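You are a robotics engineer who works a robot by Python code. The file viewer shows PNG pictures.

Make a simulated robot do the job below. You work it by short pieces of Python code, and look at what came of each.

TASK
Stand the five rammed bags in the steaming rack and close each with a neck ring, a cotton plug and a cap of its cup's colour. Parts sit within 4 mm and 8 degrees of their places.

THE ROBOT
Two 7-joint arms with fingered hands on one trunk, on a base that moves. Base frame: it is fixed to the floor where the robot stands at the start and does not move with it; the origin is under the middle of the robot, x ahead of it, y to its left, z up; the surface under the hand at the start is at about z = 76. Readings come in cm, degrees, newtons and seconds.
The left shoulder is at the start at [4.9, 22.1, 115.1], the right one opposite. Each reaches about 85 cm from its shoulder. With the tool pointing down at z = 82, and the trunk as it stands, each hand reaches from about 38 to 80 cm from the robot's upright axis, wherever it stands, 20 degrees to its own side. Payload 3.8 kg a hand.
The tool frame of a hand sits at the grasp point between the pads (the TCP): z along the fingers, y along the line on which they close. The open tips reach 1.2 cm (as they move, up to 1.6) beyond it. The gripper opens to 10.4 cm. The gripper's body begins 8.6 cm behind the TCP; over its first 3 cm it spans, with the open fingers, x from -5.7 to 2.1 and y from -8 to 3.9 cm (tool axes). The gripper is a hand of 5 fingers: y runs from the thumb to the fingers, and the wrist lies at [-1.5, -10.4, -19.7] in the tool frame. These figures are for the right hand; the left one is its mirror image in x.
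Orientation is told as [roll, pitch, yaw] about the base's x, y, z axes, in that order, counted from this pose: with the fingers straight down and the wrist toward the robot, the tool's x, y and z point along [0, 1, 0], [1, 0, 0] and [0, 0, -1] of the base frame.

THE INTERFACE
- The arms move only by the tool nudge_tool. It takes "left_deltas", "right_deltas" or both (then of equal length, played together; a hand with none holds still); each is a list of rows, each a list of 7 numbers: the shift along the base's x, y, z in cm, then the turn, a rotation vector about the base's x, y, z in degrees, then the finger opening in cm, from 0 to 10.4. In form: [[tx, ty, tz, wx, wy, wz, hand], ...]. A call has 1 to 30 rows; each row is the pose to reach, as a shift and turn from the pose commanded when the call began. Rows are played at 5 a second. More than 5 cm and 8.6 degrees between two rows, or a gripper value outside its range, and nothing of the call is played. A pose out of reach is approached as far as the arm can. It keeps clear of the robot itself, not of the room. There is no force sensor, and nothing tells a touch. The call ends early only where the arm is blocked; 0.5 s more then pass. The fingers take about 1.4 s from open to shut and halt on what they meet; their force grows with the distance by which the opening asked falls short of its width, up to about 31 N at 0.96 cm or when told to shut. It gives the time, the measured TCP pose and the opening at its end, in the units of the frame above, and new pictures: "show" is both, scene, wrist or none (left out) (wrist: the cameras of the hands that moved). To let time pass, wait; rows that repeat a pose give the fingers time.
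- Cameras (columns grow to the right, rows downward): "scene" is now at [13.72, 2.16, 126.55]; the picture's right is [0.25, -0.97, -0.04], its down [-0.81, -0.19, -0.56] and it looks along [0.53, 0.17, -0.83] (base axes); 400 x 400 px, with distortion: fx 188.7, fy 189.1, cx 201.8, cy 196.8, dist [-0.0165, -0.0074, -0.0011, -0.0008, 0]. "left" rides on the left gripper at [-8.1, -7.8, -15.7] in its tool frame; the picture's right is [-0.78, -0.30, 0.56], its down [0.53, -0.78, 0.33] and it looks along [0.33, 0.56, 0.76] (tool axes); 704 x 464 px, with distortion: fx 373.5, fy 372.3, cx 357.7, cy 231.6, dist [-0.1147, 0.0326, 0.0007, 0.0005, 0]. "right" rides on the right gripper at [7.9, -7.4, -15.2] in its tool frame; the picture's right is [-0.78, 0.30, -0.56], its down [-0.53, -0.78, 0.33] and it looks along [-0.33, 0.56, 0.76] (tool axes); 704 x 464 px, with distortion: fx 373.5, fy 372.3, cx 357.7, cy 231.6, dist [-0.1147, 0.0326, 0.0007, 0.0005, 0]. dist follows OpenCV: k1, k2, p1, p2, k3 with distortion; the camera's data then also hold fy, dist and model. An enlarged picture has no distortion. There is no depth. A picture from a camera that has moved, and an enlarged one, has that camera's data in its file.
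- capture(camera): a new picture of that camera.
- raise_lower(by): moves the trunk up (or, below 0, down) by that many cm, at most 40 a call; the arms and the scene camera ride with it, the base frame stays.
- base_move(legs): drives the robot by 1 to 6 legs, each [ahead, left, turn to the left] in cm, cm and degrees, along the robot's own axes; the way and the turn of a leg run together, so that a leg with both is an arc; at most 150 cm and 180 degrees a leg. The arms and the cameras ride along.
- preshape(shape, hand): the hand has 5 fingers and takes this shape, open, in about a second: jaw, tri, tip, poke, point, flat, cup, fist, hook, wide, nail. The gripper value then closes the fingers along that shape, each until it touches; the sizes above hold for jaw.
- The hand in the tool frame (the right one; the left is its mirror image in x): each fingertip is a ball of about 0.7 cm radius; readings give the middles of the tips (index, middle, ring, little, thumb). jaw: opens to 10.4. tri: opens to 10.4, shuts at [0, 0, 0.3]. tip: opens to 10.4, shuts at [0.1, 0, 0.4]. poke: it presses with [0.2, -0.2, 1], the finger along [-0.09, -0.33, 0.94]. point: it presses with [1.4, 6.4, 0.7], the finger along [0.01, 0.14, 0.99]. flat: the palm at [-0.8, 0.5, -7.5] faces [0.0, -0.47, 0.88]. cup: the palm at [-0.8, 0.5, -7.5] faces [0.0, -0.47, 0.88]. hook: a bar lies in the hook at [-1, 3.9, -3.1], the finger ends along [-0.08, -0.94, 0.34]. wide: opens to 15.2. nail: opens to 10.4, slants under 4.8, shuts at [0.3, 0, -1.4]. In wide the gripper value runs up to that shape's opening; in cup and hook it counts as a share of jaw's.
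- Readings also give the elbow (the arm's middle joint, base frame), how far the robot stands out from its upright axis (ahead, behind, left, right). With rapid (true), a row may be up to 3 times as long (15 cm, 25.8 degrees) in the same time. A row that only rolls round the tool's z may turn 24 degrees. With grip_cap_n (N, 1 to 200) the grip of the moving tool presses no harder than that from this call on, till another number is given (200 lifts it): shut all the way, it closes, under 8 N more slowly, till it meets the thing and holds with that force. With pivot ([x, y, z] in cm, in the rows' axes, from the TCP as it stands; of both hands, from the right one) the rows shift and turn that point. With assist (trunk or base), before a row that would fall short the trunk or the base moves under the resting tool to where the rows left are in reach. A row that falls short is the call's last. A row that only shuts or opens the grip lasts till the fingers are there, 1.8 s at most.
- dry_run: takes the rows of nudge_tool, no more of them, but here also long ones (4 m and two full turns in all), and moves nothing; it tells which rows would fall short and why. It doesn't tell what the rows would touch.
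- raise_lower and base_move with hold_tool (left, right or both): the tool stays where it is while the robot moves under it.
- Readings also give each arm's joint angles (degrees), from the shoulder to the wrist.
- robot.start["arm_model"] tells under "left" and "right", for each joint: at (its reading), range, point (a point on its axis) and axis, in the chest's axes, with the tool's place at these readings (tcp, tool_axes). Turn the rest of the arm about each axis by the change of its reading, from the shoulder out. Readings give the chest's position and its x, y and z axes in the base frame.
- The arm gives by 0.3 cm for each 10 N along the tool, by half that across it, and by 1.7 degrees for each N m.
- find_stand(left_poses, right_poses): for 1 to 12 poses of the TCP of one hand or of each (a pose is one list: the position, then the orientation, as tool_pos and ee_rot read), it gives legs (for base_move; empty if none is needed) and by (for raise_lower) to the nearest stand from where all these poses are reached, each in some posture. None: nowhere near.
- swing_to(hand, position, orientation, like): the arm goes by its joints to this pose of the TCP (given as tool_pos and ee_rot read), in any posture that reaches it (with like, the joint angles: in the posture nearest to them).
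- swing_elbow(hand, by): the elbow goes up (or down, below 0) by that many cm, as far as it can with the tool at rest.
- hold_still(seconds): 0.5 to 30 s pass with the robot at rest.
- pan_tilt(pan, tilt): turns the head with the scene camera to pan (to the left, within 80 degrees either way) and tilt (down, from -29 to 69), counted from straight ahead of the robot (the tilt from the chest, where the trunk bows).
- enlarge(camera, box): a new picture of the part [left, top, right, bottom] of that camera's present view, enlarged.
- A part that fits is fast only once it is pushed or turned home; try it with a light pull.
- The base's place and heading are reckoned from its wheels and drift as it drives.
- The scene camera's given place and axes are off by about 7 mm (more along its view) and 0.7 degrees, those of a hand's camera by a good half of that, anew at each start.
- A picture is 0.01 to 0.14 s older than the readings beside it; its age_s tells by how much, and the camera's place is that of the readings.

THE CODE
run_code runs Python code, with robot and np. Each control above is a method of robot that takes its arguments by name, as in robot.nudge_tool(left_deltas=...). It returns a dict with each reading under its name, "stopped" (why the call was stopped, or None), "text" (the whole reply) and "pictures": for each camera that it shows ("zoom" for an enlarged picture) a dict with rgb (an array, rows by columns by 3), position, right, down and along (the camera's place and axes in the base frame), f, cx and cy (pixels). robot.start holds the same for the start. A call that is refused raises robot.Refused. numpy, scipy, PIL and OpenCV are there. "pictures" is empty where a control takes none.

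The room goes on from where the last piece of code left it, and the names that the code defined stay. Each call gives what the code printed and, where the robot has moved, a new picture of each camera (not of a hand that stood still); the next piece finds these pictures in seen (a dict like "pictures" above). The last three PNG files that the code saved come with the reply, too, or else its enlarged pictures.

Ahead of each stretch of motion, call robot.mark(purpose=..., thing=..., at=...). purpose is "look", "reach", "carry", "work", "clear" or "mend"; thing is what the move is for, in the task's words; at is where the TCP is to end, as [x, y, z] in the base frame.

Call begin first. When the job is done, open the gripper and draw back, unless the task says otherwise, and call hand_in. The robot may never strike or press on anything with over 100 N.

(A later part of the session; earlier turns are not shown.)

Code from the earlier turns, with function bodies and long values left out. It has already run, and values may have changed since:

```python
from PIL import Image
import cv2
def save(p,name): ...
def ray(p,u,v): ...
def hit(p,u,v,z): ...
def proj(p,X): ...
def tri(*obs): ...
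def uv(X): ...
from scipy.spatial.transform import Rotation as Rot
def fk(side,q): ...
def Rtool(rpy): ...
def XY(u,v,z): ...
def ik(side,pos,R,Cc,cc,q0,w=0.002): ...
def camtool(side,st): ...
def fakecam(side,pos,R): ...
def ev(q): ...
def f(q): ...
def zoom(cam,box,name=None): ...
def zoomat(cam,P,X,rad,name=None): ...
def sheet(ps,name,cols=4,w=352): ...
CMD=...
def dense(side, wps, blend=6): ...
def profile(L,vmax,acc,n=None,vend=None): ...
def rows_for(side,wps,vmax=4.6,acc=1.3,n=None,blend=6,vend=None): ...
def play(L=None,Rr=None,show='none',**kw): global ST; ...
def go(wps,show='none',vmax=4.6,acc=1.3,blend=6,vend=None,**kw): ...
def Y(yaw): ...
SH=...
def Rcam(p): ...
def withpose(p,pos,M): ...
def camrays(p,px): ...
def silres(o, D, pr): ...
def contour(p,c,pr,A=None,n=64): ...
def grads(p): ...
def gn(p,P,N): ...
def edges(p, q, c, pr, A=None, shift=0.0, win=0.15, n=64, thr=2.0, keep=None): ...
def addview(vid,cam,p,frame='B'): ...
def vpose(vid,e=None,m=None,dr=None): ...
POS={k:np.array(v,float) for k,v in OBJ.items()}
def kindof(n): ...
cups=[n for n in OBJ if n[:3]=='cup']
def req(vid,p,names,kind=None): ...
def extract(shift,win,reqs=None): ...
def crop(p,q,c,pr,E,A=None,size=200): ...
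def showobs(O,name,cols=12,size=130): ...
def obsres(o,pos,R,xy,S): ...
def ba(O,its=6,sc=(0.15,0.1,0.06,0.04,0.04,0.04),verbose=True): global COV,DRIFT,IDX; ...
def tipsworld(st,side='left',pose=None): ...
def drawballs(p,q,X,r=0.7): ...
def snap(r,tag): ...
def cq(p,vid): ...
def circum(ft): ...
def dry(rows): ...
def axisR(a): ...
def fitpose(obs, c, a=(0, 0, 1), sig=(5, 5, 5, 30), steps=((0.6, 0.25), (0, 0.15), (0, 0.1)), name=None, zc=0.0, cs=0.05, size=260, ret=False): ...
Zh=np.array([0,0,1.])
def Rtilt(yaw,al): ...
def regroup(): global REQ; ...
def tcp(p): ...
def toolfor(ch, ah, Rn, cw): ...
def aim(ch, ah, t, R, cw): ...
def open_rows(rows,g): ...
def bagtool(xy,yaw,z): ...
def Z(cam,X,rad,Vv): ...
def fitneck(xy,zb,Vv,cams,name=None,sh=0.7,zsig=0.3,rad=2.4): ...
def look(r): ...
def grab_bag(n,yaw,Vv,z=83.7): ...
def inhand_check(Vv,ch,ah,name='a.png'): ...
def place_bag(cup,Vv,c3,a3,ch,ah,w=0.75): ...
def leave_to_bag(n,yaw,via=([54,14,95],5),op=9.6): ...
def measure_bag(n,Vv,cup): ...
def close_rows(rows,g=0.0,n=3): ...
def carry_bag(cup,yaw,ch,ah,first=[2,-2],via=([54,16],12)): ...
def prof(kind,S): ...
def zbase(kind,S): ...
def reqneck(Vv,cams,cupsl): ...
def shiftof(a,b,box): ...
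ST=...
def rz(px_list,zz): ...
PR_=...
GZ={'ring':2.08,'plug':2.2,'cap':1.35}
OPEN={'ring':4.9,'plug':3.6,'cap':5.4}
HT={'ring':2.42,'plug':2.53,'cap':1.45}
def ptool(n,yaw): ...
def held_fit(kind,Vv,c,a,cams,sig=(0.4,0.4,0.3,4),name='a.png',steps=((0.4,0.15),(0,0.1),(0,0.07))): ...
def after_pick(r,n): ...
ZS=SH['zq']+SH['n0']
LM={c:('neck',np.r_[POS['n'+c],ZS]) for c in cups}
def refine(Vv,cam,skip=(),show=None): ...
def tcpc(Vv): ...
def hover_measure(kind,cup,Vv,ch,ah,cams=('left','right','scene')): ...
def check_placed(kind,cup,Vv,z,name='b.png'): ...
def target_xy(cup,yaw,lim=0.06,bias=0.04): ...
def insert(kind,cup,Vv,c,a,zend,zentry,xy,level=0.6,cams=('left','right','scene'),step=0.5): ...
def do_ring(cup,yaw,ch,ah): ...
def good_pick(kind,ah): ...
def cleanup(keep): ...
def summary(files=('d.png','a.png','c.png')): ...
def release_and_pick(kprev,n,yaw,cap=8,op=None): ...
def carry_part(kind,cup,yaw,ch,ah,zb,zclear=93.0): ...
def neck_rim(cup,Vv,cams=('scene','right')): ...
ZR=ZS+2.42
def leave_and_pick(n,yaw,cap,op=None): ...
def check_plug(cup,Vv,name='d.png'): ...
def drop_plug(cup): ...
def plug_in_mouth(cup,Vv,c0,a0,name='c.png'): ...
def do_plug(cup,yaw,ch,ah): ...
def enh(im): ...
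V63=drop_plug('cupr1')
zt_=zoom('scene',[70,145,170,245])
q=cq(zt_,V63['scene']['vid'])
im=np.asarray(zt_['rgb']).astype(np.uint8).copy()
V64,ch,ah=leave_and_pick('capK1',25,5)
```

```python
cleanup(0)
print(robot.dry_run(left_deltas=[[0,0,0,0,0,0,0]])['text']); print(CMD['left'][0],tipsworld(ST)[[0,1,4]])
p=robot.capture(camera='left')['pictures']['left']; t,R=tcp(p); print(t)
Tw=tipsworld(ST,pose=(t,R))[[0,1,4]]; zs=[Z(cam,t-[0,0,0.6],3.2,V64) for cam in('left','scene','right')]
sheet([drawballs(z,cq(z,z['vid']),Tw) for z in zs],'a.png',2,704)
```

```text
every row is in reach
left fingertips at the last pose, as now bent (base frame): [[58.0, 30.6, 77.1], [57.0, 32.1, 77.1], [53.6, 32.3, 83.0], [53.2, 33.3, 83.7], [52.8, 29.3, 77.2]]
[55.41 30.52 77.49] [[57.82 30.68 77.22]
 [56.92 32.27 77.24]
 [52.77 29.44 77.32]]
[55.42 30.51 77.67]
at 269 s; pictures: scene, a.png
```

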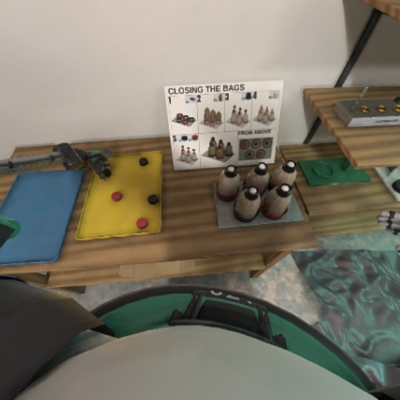

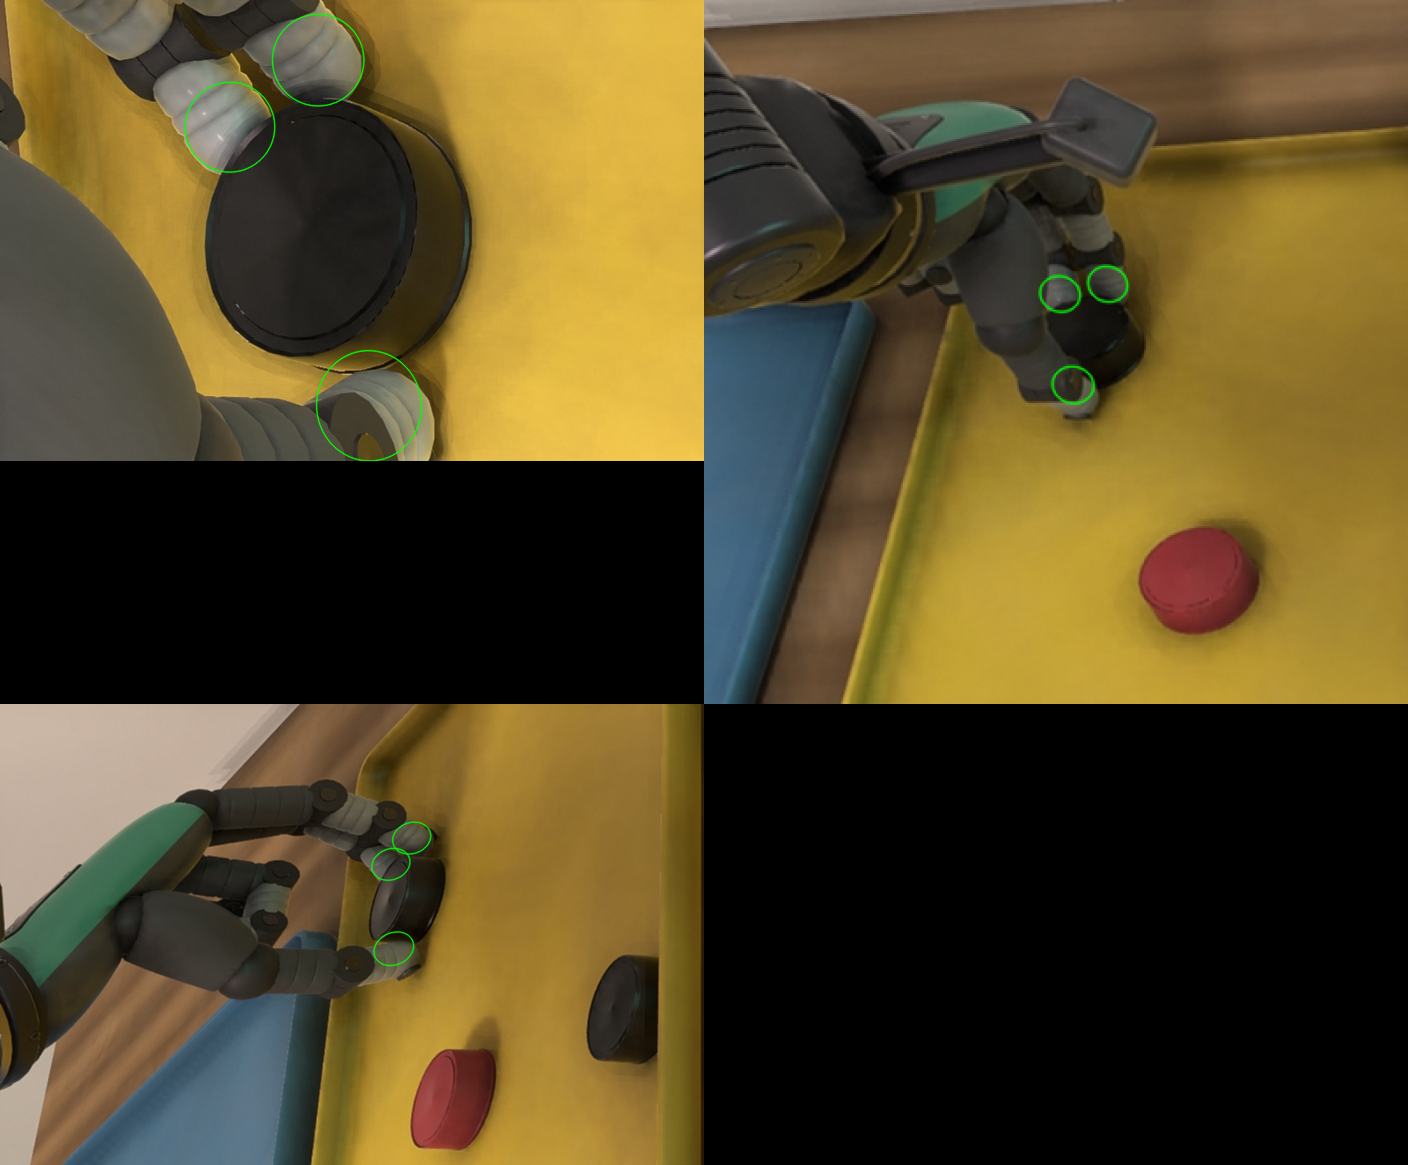

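```python
robot.mark(purpose='reach',thing='cap',at=(CMD['left'][0]+[0,0,0.2]).tolist())
r=play([[0,0,0.2,0,0,0,0],[0,0,0.2,0,0,0,0]],show='both'); V65,ch,ah=after_pick(r,'capK1')
t,R=tcp(V65['left']); print(t); Tw=tipsworld(ST,pose=(t,R))[[0,1,4]]; zs=[Z(cam,t-[0,0,0.6],3.2,V65) for cam in('left','right')]
sheet([drawballs(z,cq(z,z['vid']),Tw) for z in zs],'b.png',2,704)
```

```text
t 269.9 L [55.26, 30.51, 77.64] [0.0, -0.3, 24.7] gap 2.81 dev [-0.15 -0.01 -0.05] [ 0.13 -0.27 -0.3 ] stopped None
tips [[-0.93, 2.1, 0.53], [0.83, 1.97, 0.36], [0.02, -2.67, 0.27]] centre [-0.22 -0.24] r 1.74
moved [-0.49 -0.06 -0.02] axis [-0.01 -0.05  1.  ] in hand [-0.12 -0.31  1.36] [-0.04 -0.02 -1.  ] 0.024
[55.34 30.59 77.66]
at 270 s; pictures: scene, left, a.png, b.png
```

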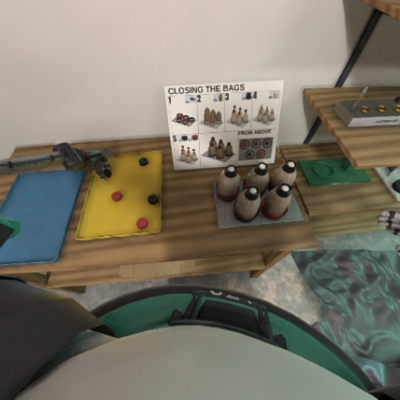

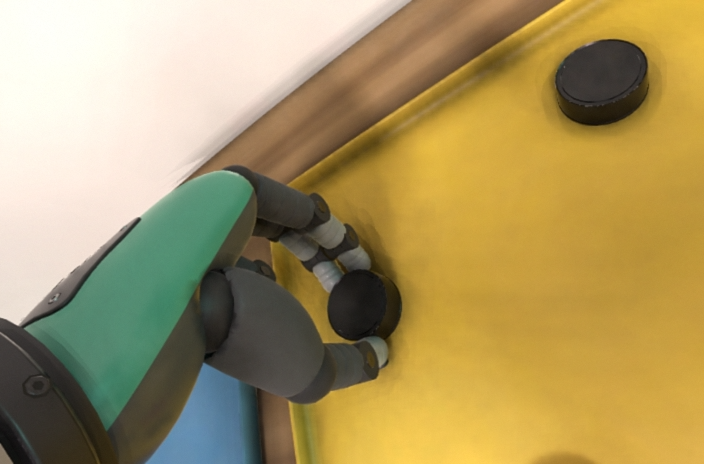

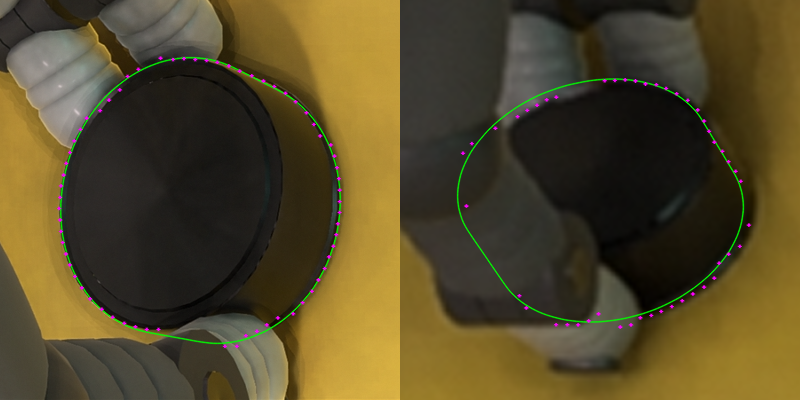

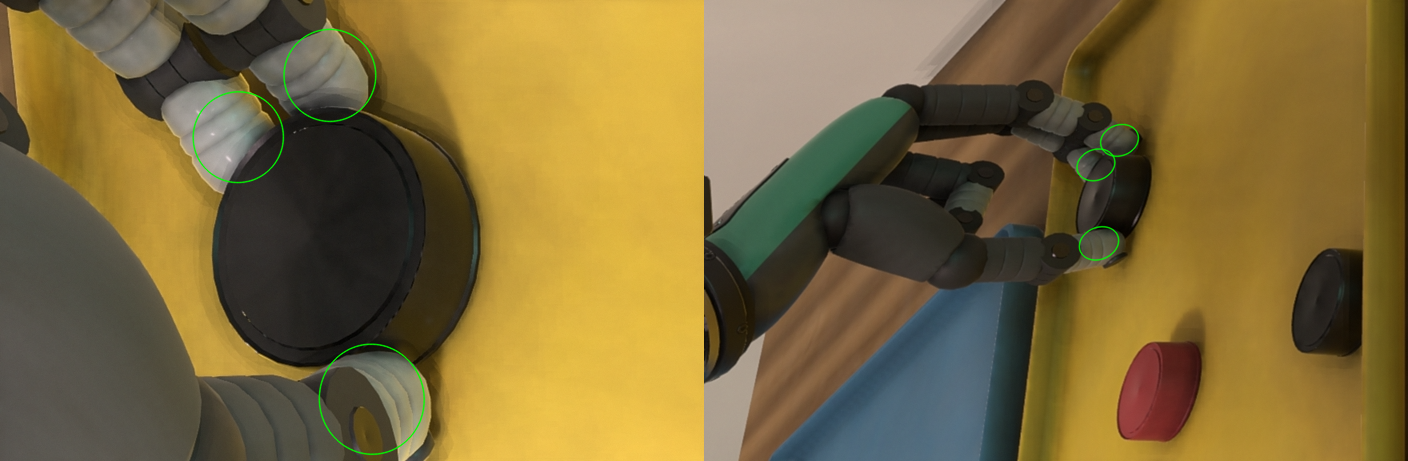

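```python
robot.mark(purpose='carry',thing='cap',at=[*LM['cupk4'][1][:2],90.4])
r=play([[0,0,0.4,0,0,0,0],[0,0,1.1,0,0,0,0],[0,0,1.9,0,0,0,0],[0,0,2.4,0,0,0,0]],show='both'); V66=look(r); t,R=tcp(V66['left']); print(r['left_fingertips'],circum(r['left_fingertips']))
c,a,inf=held_fit('cap',V66,t+R@ch,Zh,('left','right'),name='a.png'); print(R.T@(c-t),R.T@a,inf['med'])
zs=[Z(cam,t-[0,0,0.6],3.2,V66) for cam in('left','right')]; sheet(zs,'b.png',2,704)
```

```text
t 271.2 L [55.31, 30.42, 79.95] [0.2, -0.2, 24.9] gap 2.73 dev [-0.1  -0.1  -0.14] [ 0.27 -0.1  -0.1 ] stopped None
[[-0.93, 2.1, 0.53], [0.83, 1.97, 0.36], [2.52, -0.49, -6.44], [3.72, -0.6, -7.02], [0.02, -2.67, 0.27]] (array([-0.22, -0.24]), np.float64(2.4438306824589047))
[-0.13 -0.35  1.37] [ 0. -0. -1.] 0.024
at 271 s; pictures: scene, left, a.png, b.png
```

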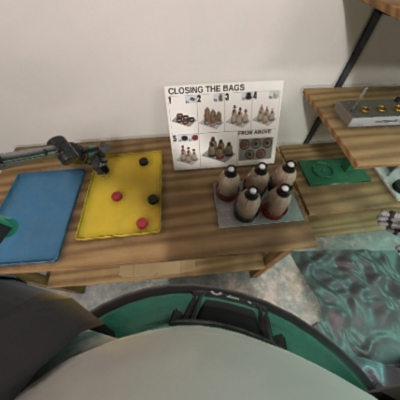

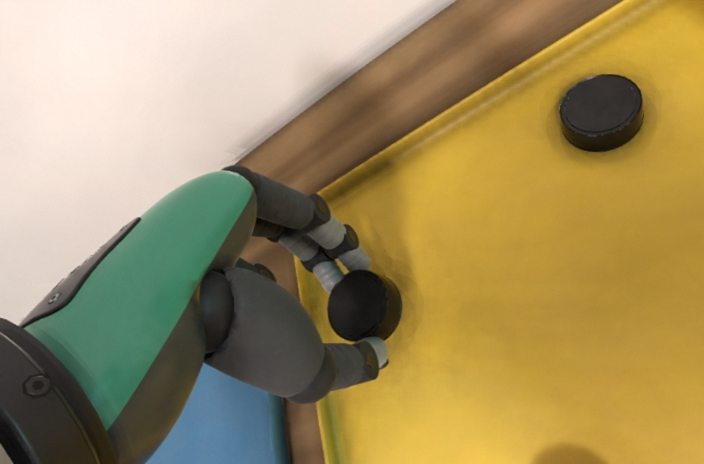

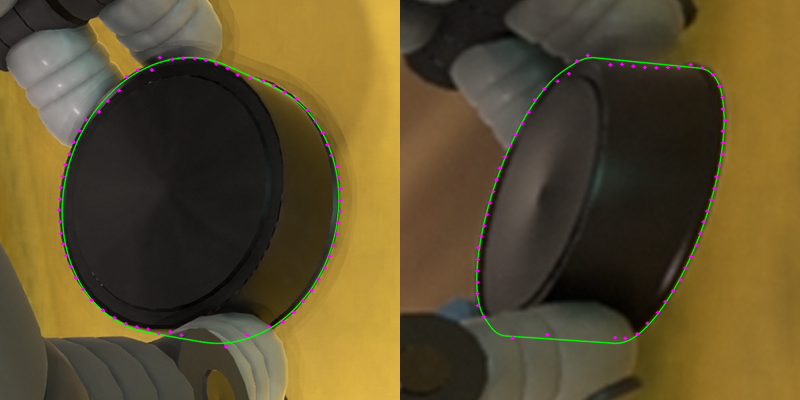

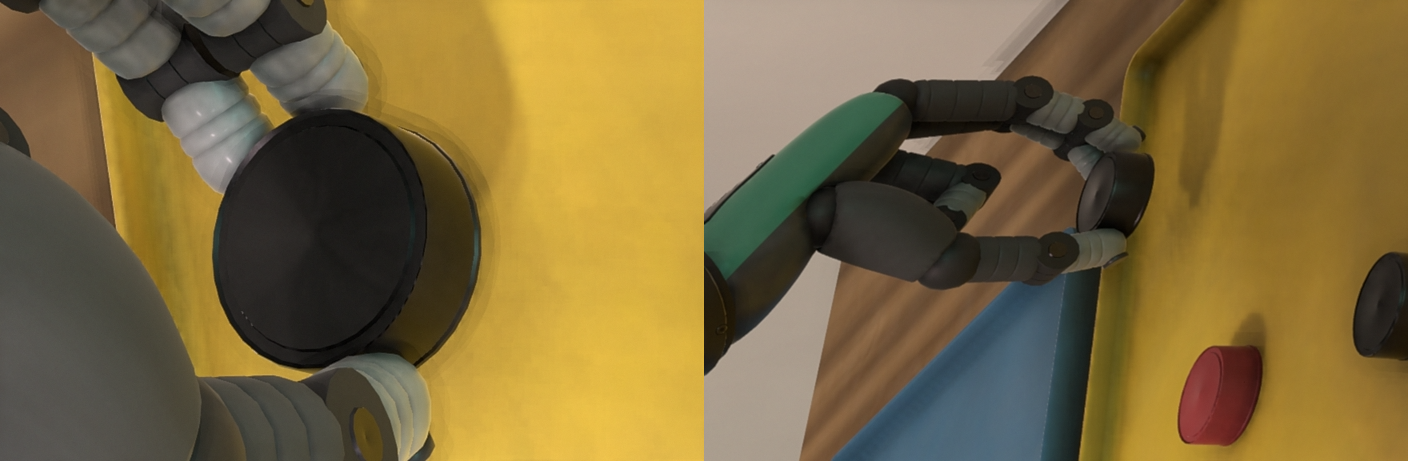

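```python
ch=R.T@(c-t); ah=-Zh
OFF=np.array([-0.08,0.15,0.0])
V67=carry_part('cap','cupk4',-22,ch,ah,ZR+0.5,zclear=93.6)
print(circum(ST['left_fingertips']))
c,a,inf=hover_measure('cap','cupk4',V67,ch,ah)
```

```text
19 every row is in reach
t 275.4 L [49.93, -26.33, 92.22] [0.0, 0.1, -21.8] gap 2.85 dev [-0.05 -0.09  0.07] [0.04 0.09 0.2 ] stopped None
[[-0.93, 2.1, 0.53], [0.83, 1.97, 0.36], [0.1, -2.65, 0.32]] [70.8, 25.7, -88.7, 109.8, 34.5, -72.6, 67.6]
(array([-0.22, -0.23]), np.float64(2.4385869772698663))
left e [ 0.06  0.03 -0.   -0.03  0.06  0.03] | right e [-0.    0.01 -0.01  0.01 -0.03 -0.02] | scene e [-0.   -0.   -0.   -0.01 -0.   -0.01] | 
pred [ 49.57 -26.4   90.81] fit [ 49.47 -26.41  90.85] axis [ 0.01 -0.01  1.  ] target [ 49.68 -26.38  87.87] off [-0.21 -0.03  2.98] in hand [-0.17 -0.43  1.33] [ 0.    0.02 -1.  ] 0.02 [0.02 0.02 0.01 0.43 0.75]
at 275 s; pictures: scene, left, b.png, a.png
```

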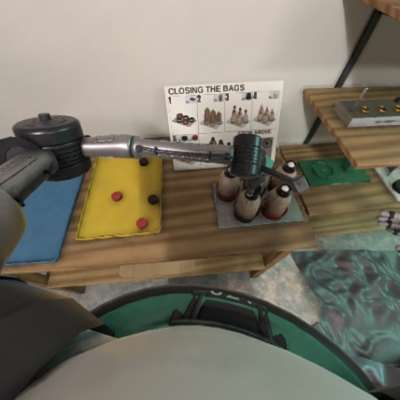

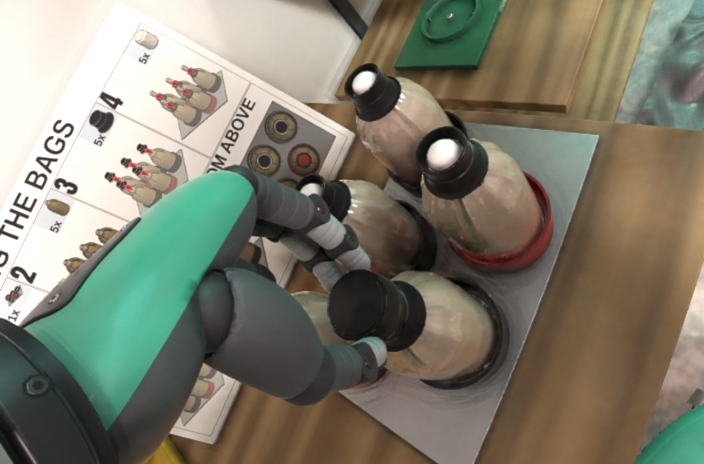

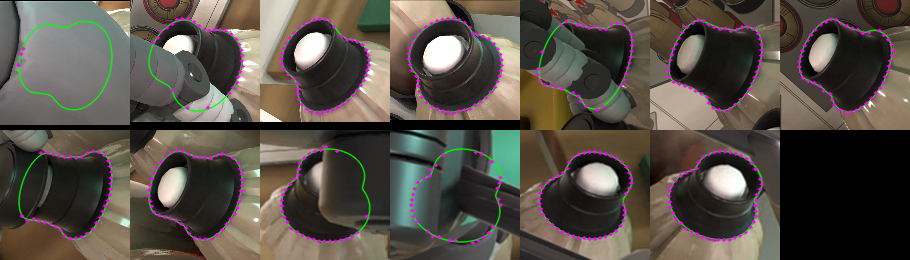

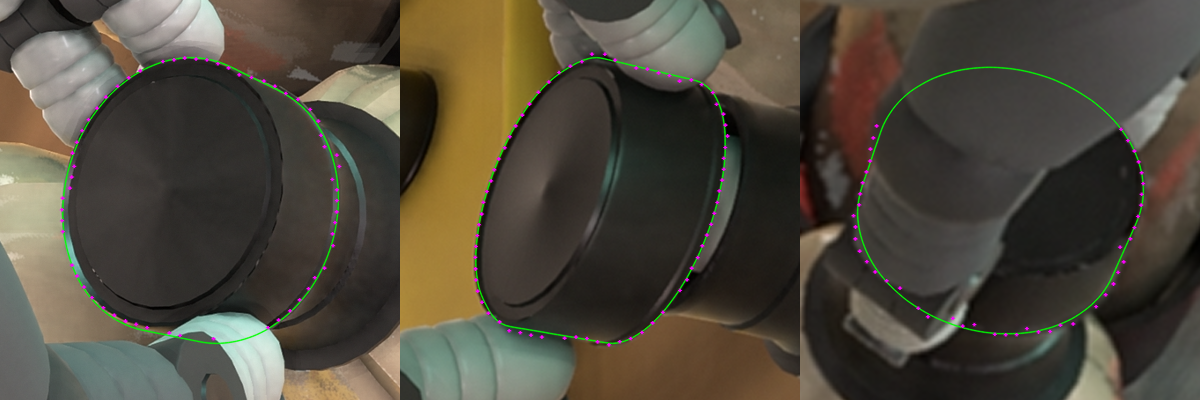

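```python
def cap_aim(cup,yaw): return LM[cup][1][:2]+0.03*Y(yaw)[:2,1]
def cap_center(cup,yaw,Vv,c,a,z=ZR+0.18):
    t,R=tcp(Vv['left']); ch=R.T@(c-t); al=0.5*a+0.5*Zh; al/=np.linalg.norm(al)
    p1,R1=aim(ch,R.T@al,t,R,np.r_[cap_aim(cup,yaw),z])
    robot.mark(purpose='carry',thing='cap',at=(p1-[0,0,1.5]).tolist())
    r=play([np.r_[p1-CMD['left'][0],Rot.from_matrix(R1@CMD['left'][1].T).as_rotvec(degrees=True),0]],show='both'); Vn=look(r)
    c,a,inf=hover_measure('cap',cup,Vn,ch,R.T@a); return Vn,c,a
V68,c,a=cap_center('cupk4',-22,V67,c,a)
```

```text
t 276.0 L [50.16, -26.35, 91.84] [0.3, -0.3, -21.9] gap 2.85 dev [-0.04 -0.13  0.07] [0.33 0.03 0.1 ] stopped None
left e [ 0.07  0.01  0.01 -0.01  0.08  0.03] | right e [-0.    0.   -0.01  0.01 -0.03 -0.02] | scene e [-0.01 -0.   -0.   -0.01 -0.   -0.01] | 
pred [ 49.77 -26.4   90.48] fit [ 49.8  -26.45  90.46] axis [0.01 0.03 1.  ] target [ 49.68 -26.38  87.87] off [ 0.12 -0.07  2.59] in hand [-0.21 -0.38  1.35] [ 0.04 -0.   -1.  ] 0.021 [0.02 0.02 0.01 0.42 0.75]
at 276 s; pictures: scene, left, b.png, a.png
```

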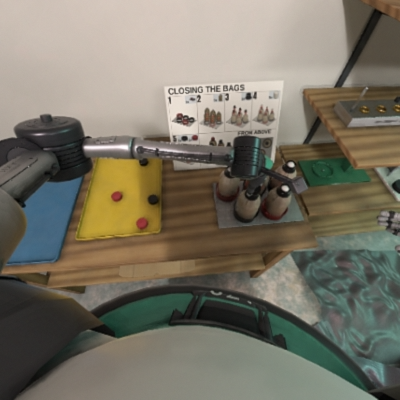

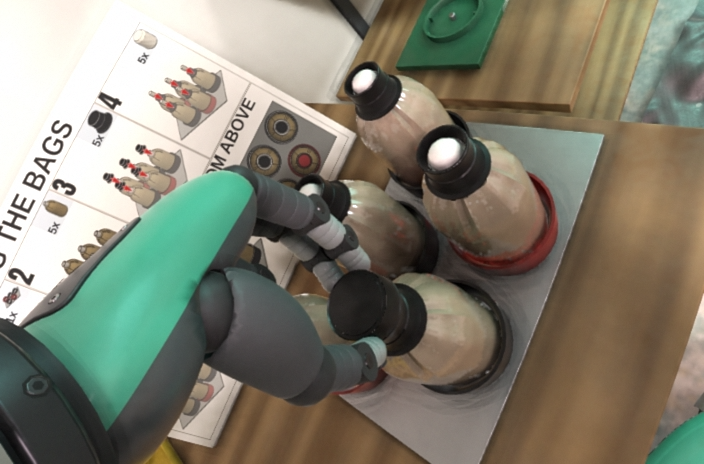

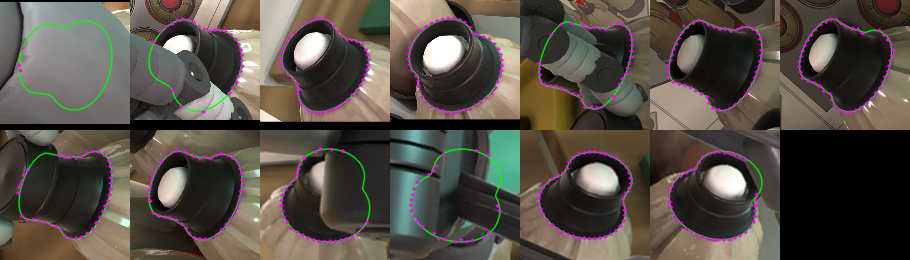

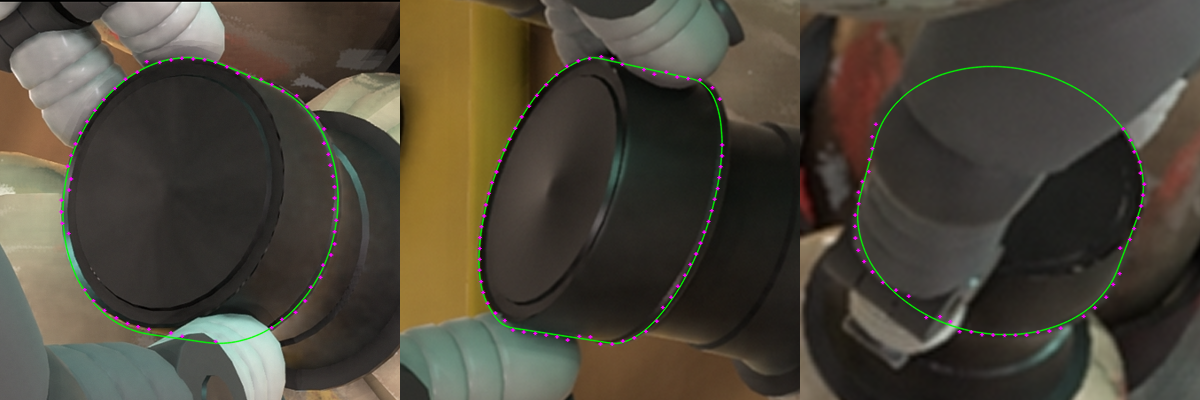

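```python
V69,c2,a2=insert('cap','cupk4',V68,c,Zh,88.95,ZR+0.05,LM['cupk4'][1][:2]+[0.05,-0.01],level=0.0,step=0.35)
zs=[Z(cam,np.r_[LM['cupk4'][1][:2],89.5],2.8,V69) for cam in('left','right')]; sheet(zs,'b.png',2,704)
```

```text
t 277.3 L [50.08, -26.23, 90.58] [0.2, -0.5, -22.0] gap 2.85 dev [-0.06 -0.08  0.32] [ 0.17 -0.12  0.  ] stopped None
[[-0.93, 2.1, 0.53], [0.83, 1.97, 0.36], [-0.04, -2.74, 0.3]]
pred [ 49.75 -26.4   89.22] fit [ 49.75 -26.38  89.28] axis [0.01 0.04 1.  ] off aim [0.02 0.01] off below [ 0.07 -0.    1.4 ] slip [ 0.02  0.   -0.06] 0.018
at 277 s; pictures: scene, left, c.png, b.png
```

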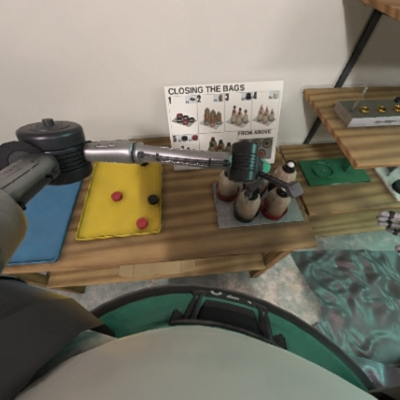

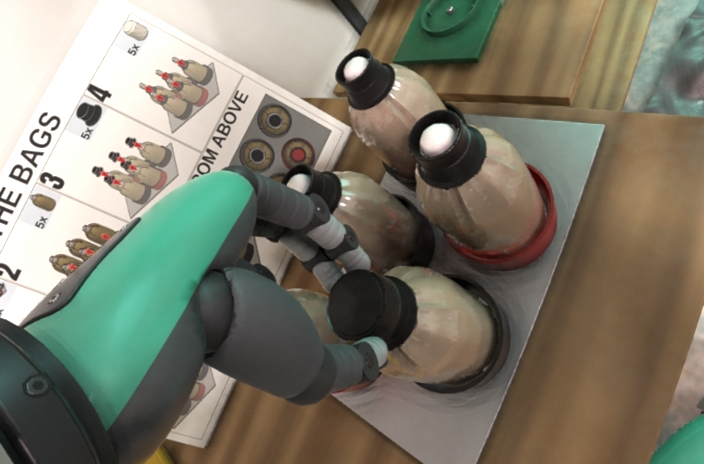

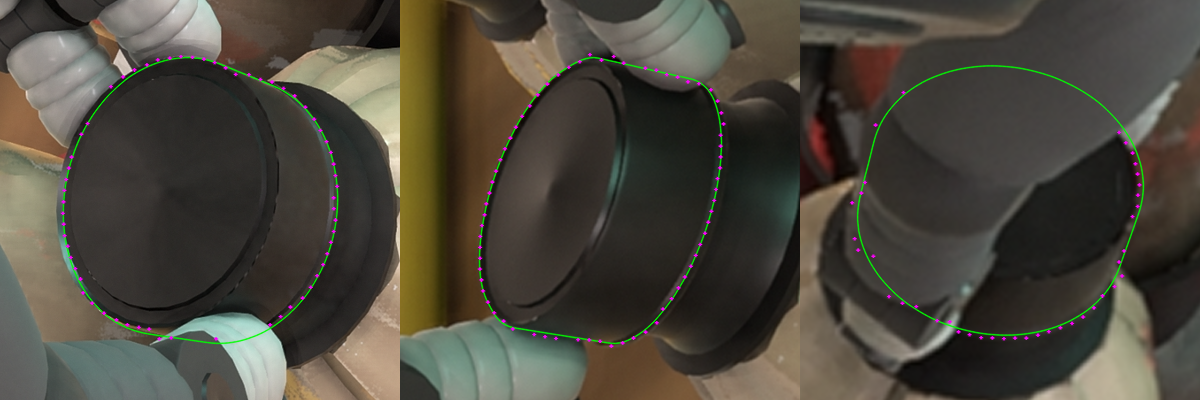

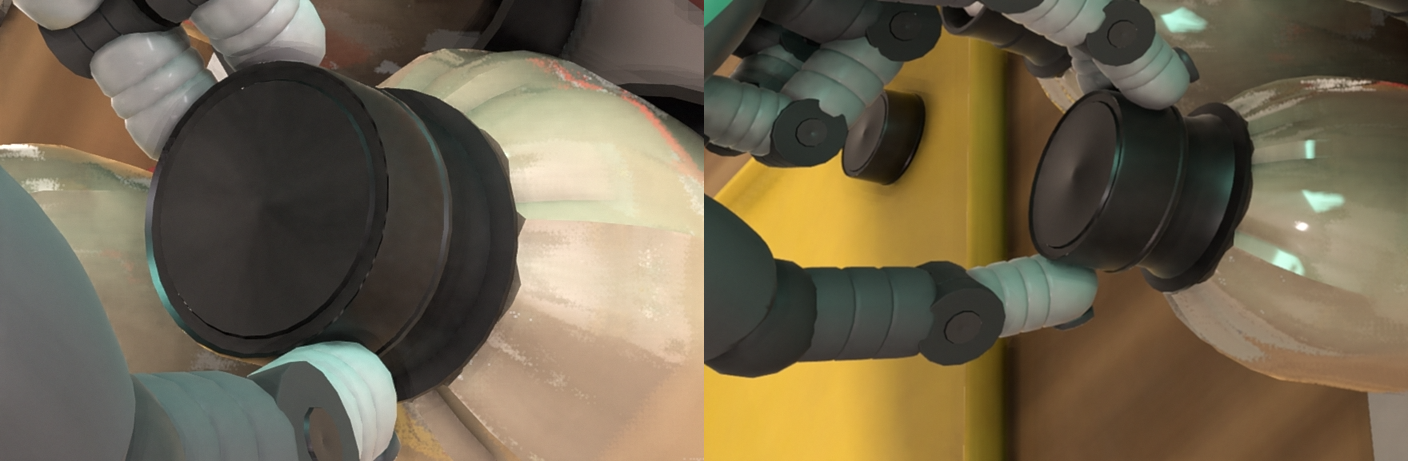

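```python
robot.mark(purpose='work',thing='cap',at=(CMD['left'][0]-[0,0,0.45]).tolist())
t0_,R=tcp(V69['left']); zA=zs[1]
r=play([[0,0,-0.15,0,0,0,0],[0,0,-0.3,0,0,0,0],[0,0,-0.45,0,0,0,0]],show='both',grip_cap_n=12); V70=look(r); t,R=tcp(V70['left'])
c3,a3,inf=held_fit('cap',V70,c2,a2,('left','right','scene'),name='a.png'); print('press: tool',t-t0_,'cap',c3-c2,a3,np.array(r['left_fingertips'])[[0,1,4]].tolist())
zB=Z('right',np.r_[LM['cupk4'][1][:2],89.5],2.8,V70); sheet([zA,zB],'b.png',2,704)
```

```text
t 278.2 L [50.11, -26.39, 90.42] [0.2, -0.8, -21.9] gap 2.94 dev [-0.03 -0.24  0.61] [ 0.05 -0.4   0.1 ] stopped None
press: tool [ 0.02 -0.08 -0.22] cap [-0.04 -0.08  0.11] [-0.01  0.04  1.  ] [[-0.88, 2.05, 0.43], [0.87, 1.7, 0.24], [-0.04, -2.74, 0.3]]
at 278 s; pictures: scene, a.png, b.png
```

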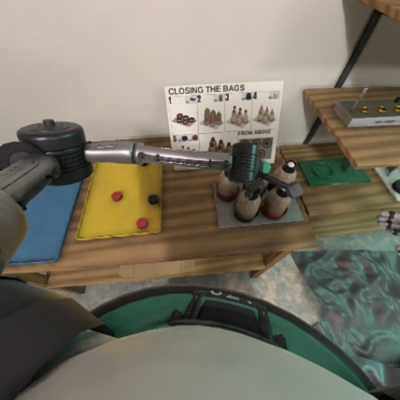

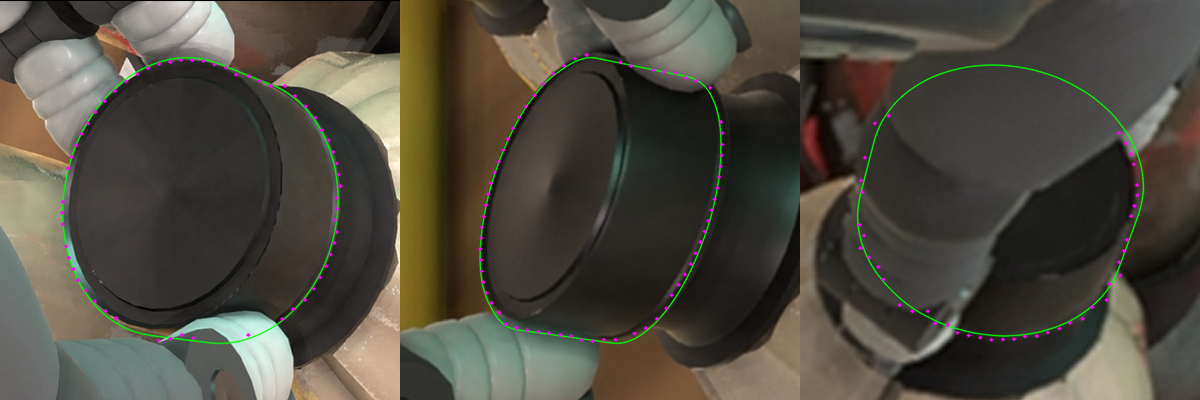

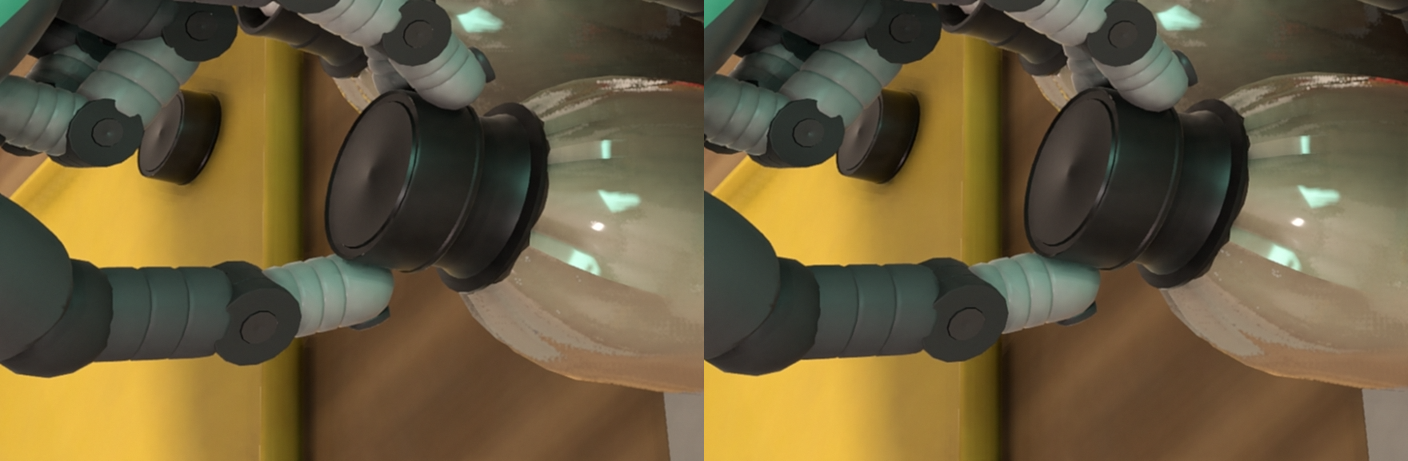

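```python
r=play([[0,0,0.5,0,0,0,0],[0,0,1.15,0,0,0,0]],show='both',grip_cap_n=6); V71=look(r); t,R=tcp(V71['left'])
c4,a4,inf=held_fit('cap',V71,c2+[0,0,0.3],a2,('left','right','scene'),name='a.png'); print('pull: tool',t-t0_,'cap',c4-c2,a4,np.array(r['left_fingertips'])[[0,1,4]].tolist())
zC=Z('right',np.r_[LM['cupk4'][1][:2],89.5],2.8,V71); sheet([zB,zC],'b.png',2,704)
```

```text
t 279.0 L [50.09, -26.16, 90.88] [0.2, -0.6, -21.9] gap 2.74 dev [-0.05 -0.01 -0.08] [ 0.13 -0.21  0.1 ] stopped None
pull: tool [0.02 0.06 0.34] cap [0.14 0.05 0.12] [-0.    0.06  1.  ] [[-1.05, 2.12, 0.51], [0.85, 1.84, 0.37], [-0.04, -2.74, 0.3]]
at 279 s; pictures: scene, left, a.png, b.png
```

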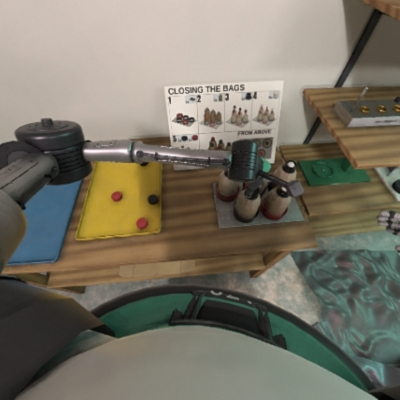

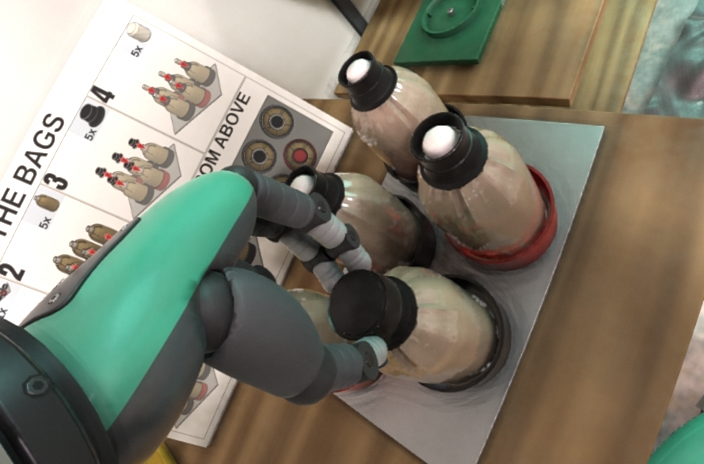

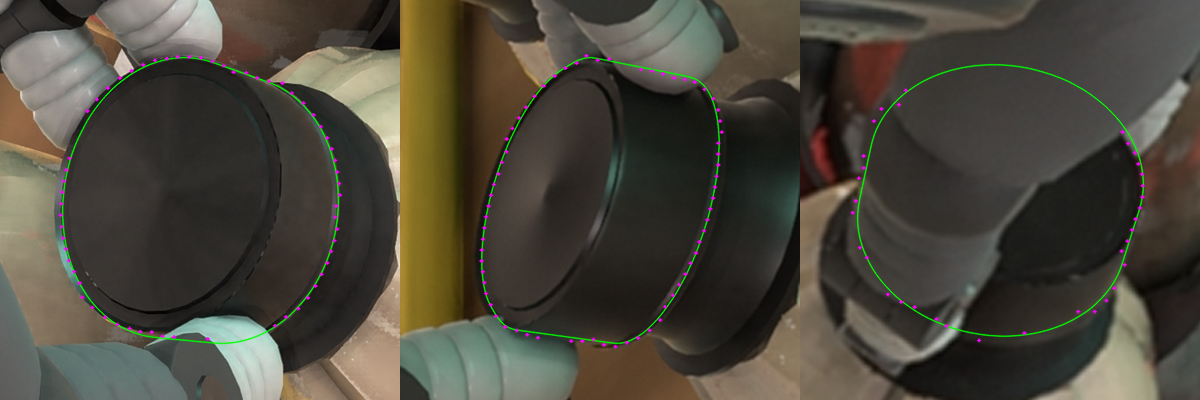

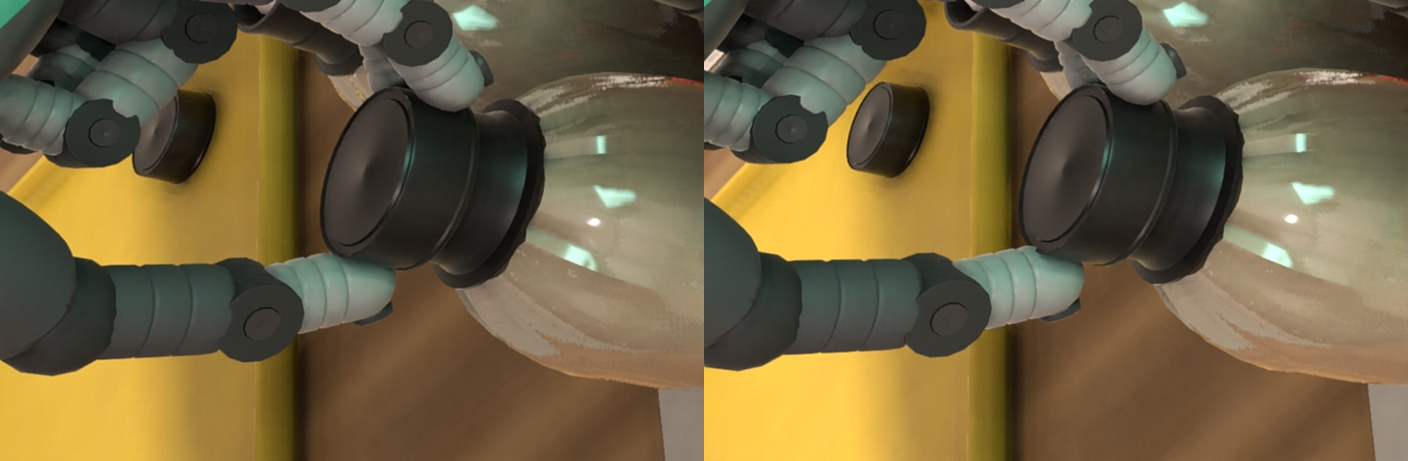

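```python
def towarp(z,ref):
    Kz=np.array([[z['f'],0,z['cx']],[0,z['f'],z['cy']],[0,0,1]]); Kr=np.array([[ref['f'],0,ref['cx']],[0,ref['f'],ref['cy']],[0,0,1]])
    H=Kr@Rcam(ref).T@Rcam(z)@np.linalg.inv(Kz); return cv2.warpPerspective(np.asarray(z['rgb']).astype(np.uint8),H,ref['rgb'].shape[1::-1])
def sh2(a,b,box,m=25):
    x0,y0,x1,y1=box; A=cv2.cvtColor(a,cv2.COLOR_RGB2GRAY); B=cv2.cvtColor(b,cv2.COLOR_RGB2GRAY)
    mm=cv2.matchTemplate(B[y0-m:y1+m,x0-m:x1+m],A[y0:y1,x0:x1],cv2.TM_CCOEFF_NORMED); j,i=np.unravel_index(mm.argmax(),mm.shape); return int(i-m),int(j-m),round(float(mm.max()),2)
A_=towarp(zA,zA)
for nm,z in(('press',zB),('pull',zC)):
    B_=towarp(z,zA); print(nm,z['position']-zA['position'],{k:sh2(A_,B_,b) for k,b in dict(far=(165,90,230,190),tray=(240,100,320,240),captop=(320,110,420,230),flange=(490,130,560,260),bag=(565,130,650,280)).items()})
print('px per cm',zA['f']/((np.r_[LM['cupk4'][1][:2],89.5]-zA['position'])@zA['along']))
zz=[Z(cam,np.r_[LM['cupk4'][1][:2],83],8,V71) for cam in('scene','right')]; sheet(zz,'a.png',2,700)
```

```text
press [-0.07  0.02  0.03] {'far': (-1, -5, 0.99), 'tray': (-1, -6, 1.0), 'captop': (-1, -6, 0.98), 'flange': (0, -8, 1.0), 'bag': (0, -9, 0.99)}
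pull [ 0.16  0.   -0.05] {'far': (1, 1, 0.99), 'tray': (2, 0, 0.99), 'captop': (-12, 1, 0.85), 'flange': (-10, 0, 1.0), 'bag': (-10, 1, 0.98)}
px per cm 47.61425704955871
at 279 s; pictures: a.png
```

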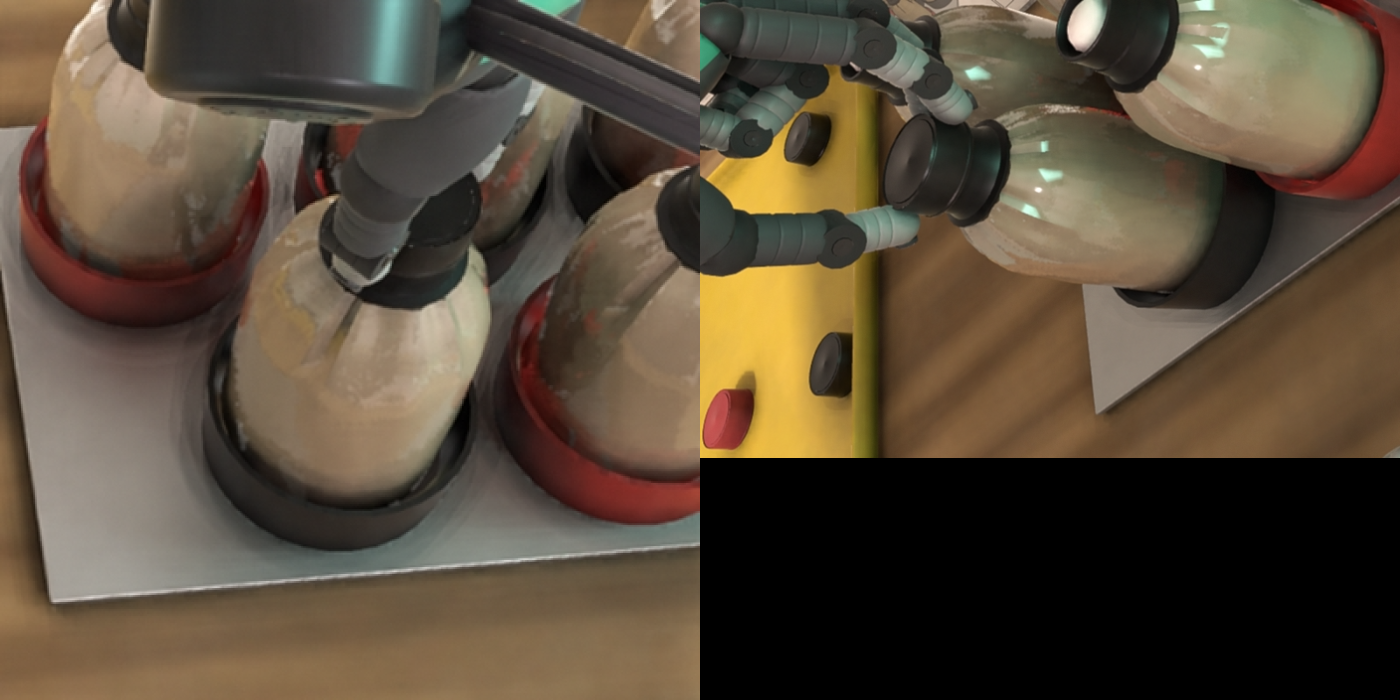

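```python
robot.mark(purpose='work',thing='cap',at=(CMD['left'][0]-[0,0,0.45]).tolist())
play([[0,0,-0.25,0,0,0,0],[0,0,-0.45,0,0,0,0]])
GZ['cap']=1.37
V72,ch,ah=release_and_pick('cap','capK3',18,cap=5)
PR_['capped']=np.array([(2.11,0),(2.11,0.17),(1.82,0.2),(1.66,1.2),(1.66,1.33),(1.86,1.35),(1.86,2.68),(1.74,2.8)]); HT['capped']=2.8
for cam in('scene','right'): refine(V72,cam,skip=('cupk4',))
print()
c,a=check_placed('capped','cupk4',V72,ZS,'d.png'); LM['cupk4']=('capped',c)
t,R=tcp(V72['left']); Tw=tipsworld(ST,pose=(t,R))[[0,1,4]]; zs=[Z(cam,t-[0,0,0.6],3.2,V72) for cam in('left','right')]
sheet([drawballs(z,cq(z,z['vid']),Tw) for z in zs],'b.png',2,704)
```

```text
t 279.9 L [50.22, -26.27, 90.59] [0.2, -0.7, -21.9] gap 2.86 dev [ 0.08 -0.12  0.08] [ 0.09 -0.3   0.1 ] stopped None
17 every row is in reach
t 281.5 L [50.22, -26.3, 90.55] [0.2, -0.6, -21.9] gap 5.34 dev [ 0.08 -0.15  0.04] [ 0.13 -0.21  0.1 ] stopped None
t 286.4 L [47.39, 7.08, 77.82] [0.0, -0.3, 17.9] gap 3.16 dev [ 0.04 -0.2   0.13] [ 0.09 -0.29 -0.1 ] stopped None
tips [[-0.88, 2.34, 0.43], [0.82, 2.17, 0.36], [0.02, -2.57, 0.34]] centre [-0.26 -0.08] r 1.8
moved [-0.2  -0.01  0.02] axis [-0.01 -0.02  1.  ] in hand [ 0.09 -0.11  1.44] [-0.02 -0.01 -1.  ] 0.017
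tcp err [ 0.03 -0.03  0.09] [51.1, 67.5, -91.7, 114.1, 12.3, -57.6, 96.3]
scene e [-0. -0. -0. -0. -0.  0.] | right e [-0.02  0.04 -0.01 -0.06 -0.05 -0.01] | 
cupk4 capped at [ 49.83 -26.23  87.87] tilt 0.5 off neck [0.06 0.02] off cup [0.04 0.13] 0.015
at 286 s; pictures: scene, left, a.png, d.png, b.png
```

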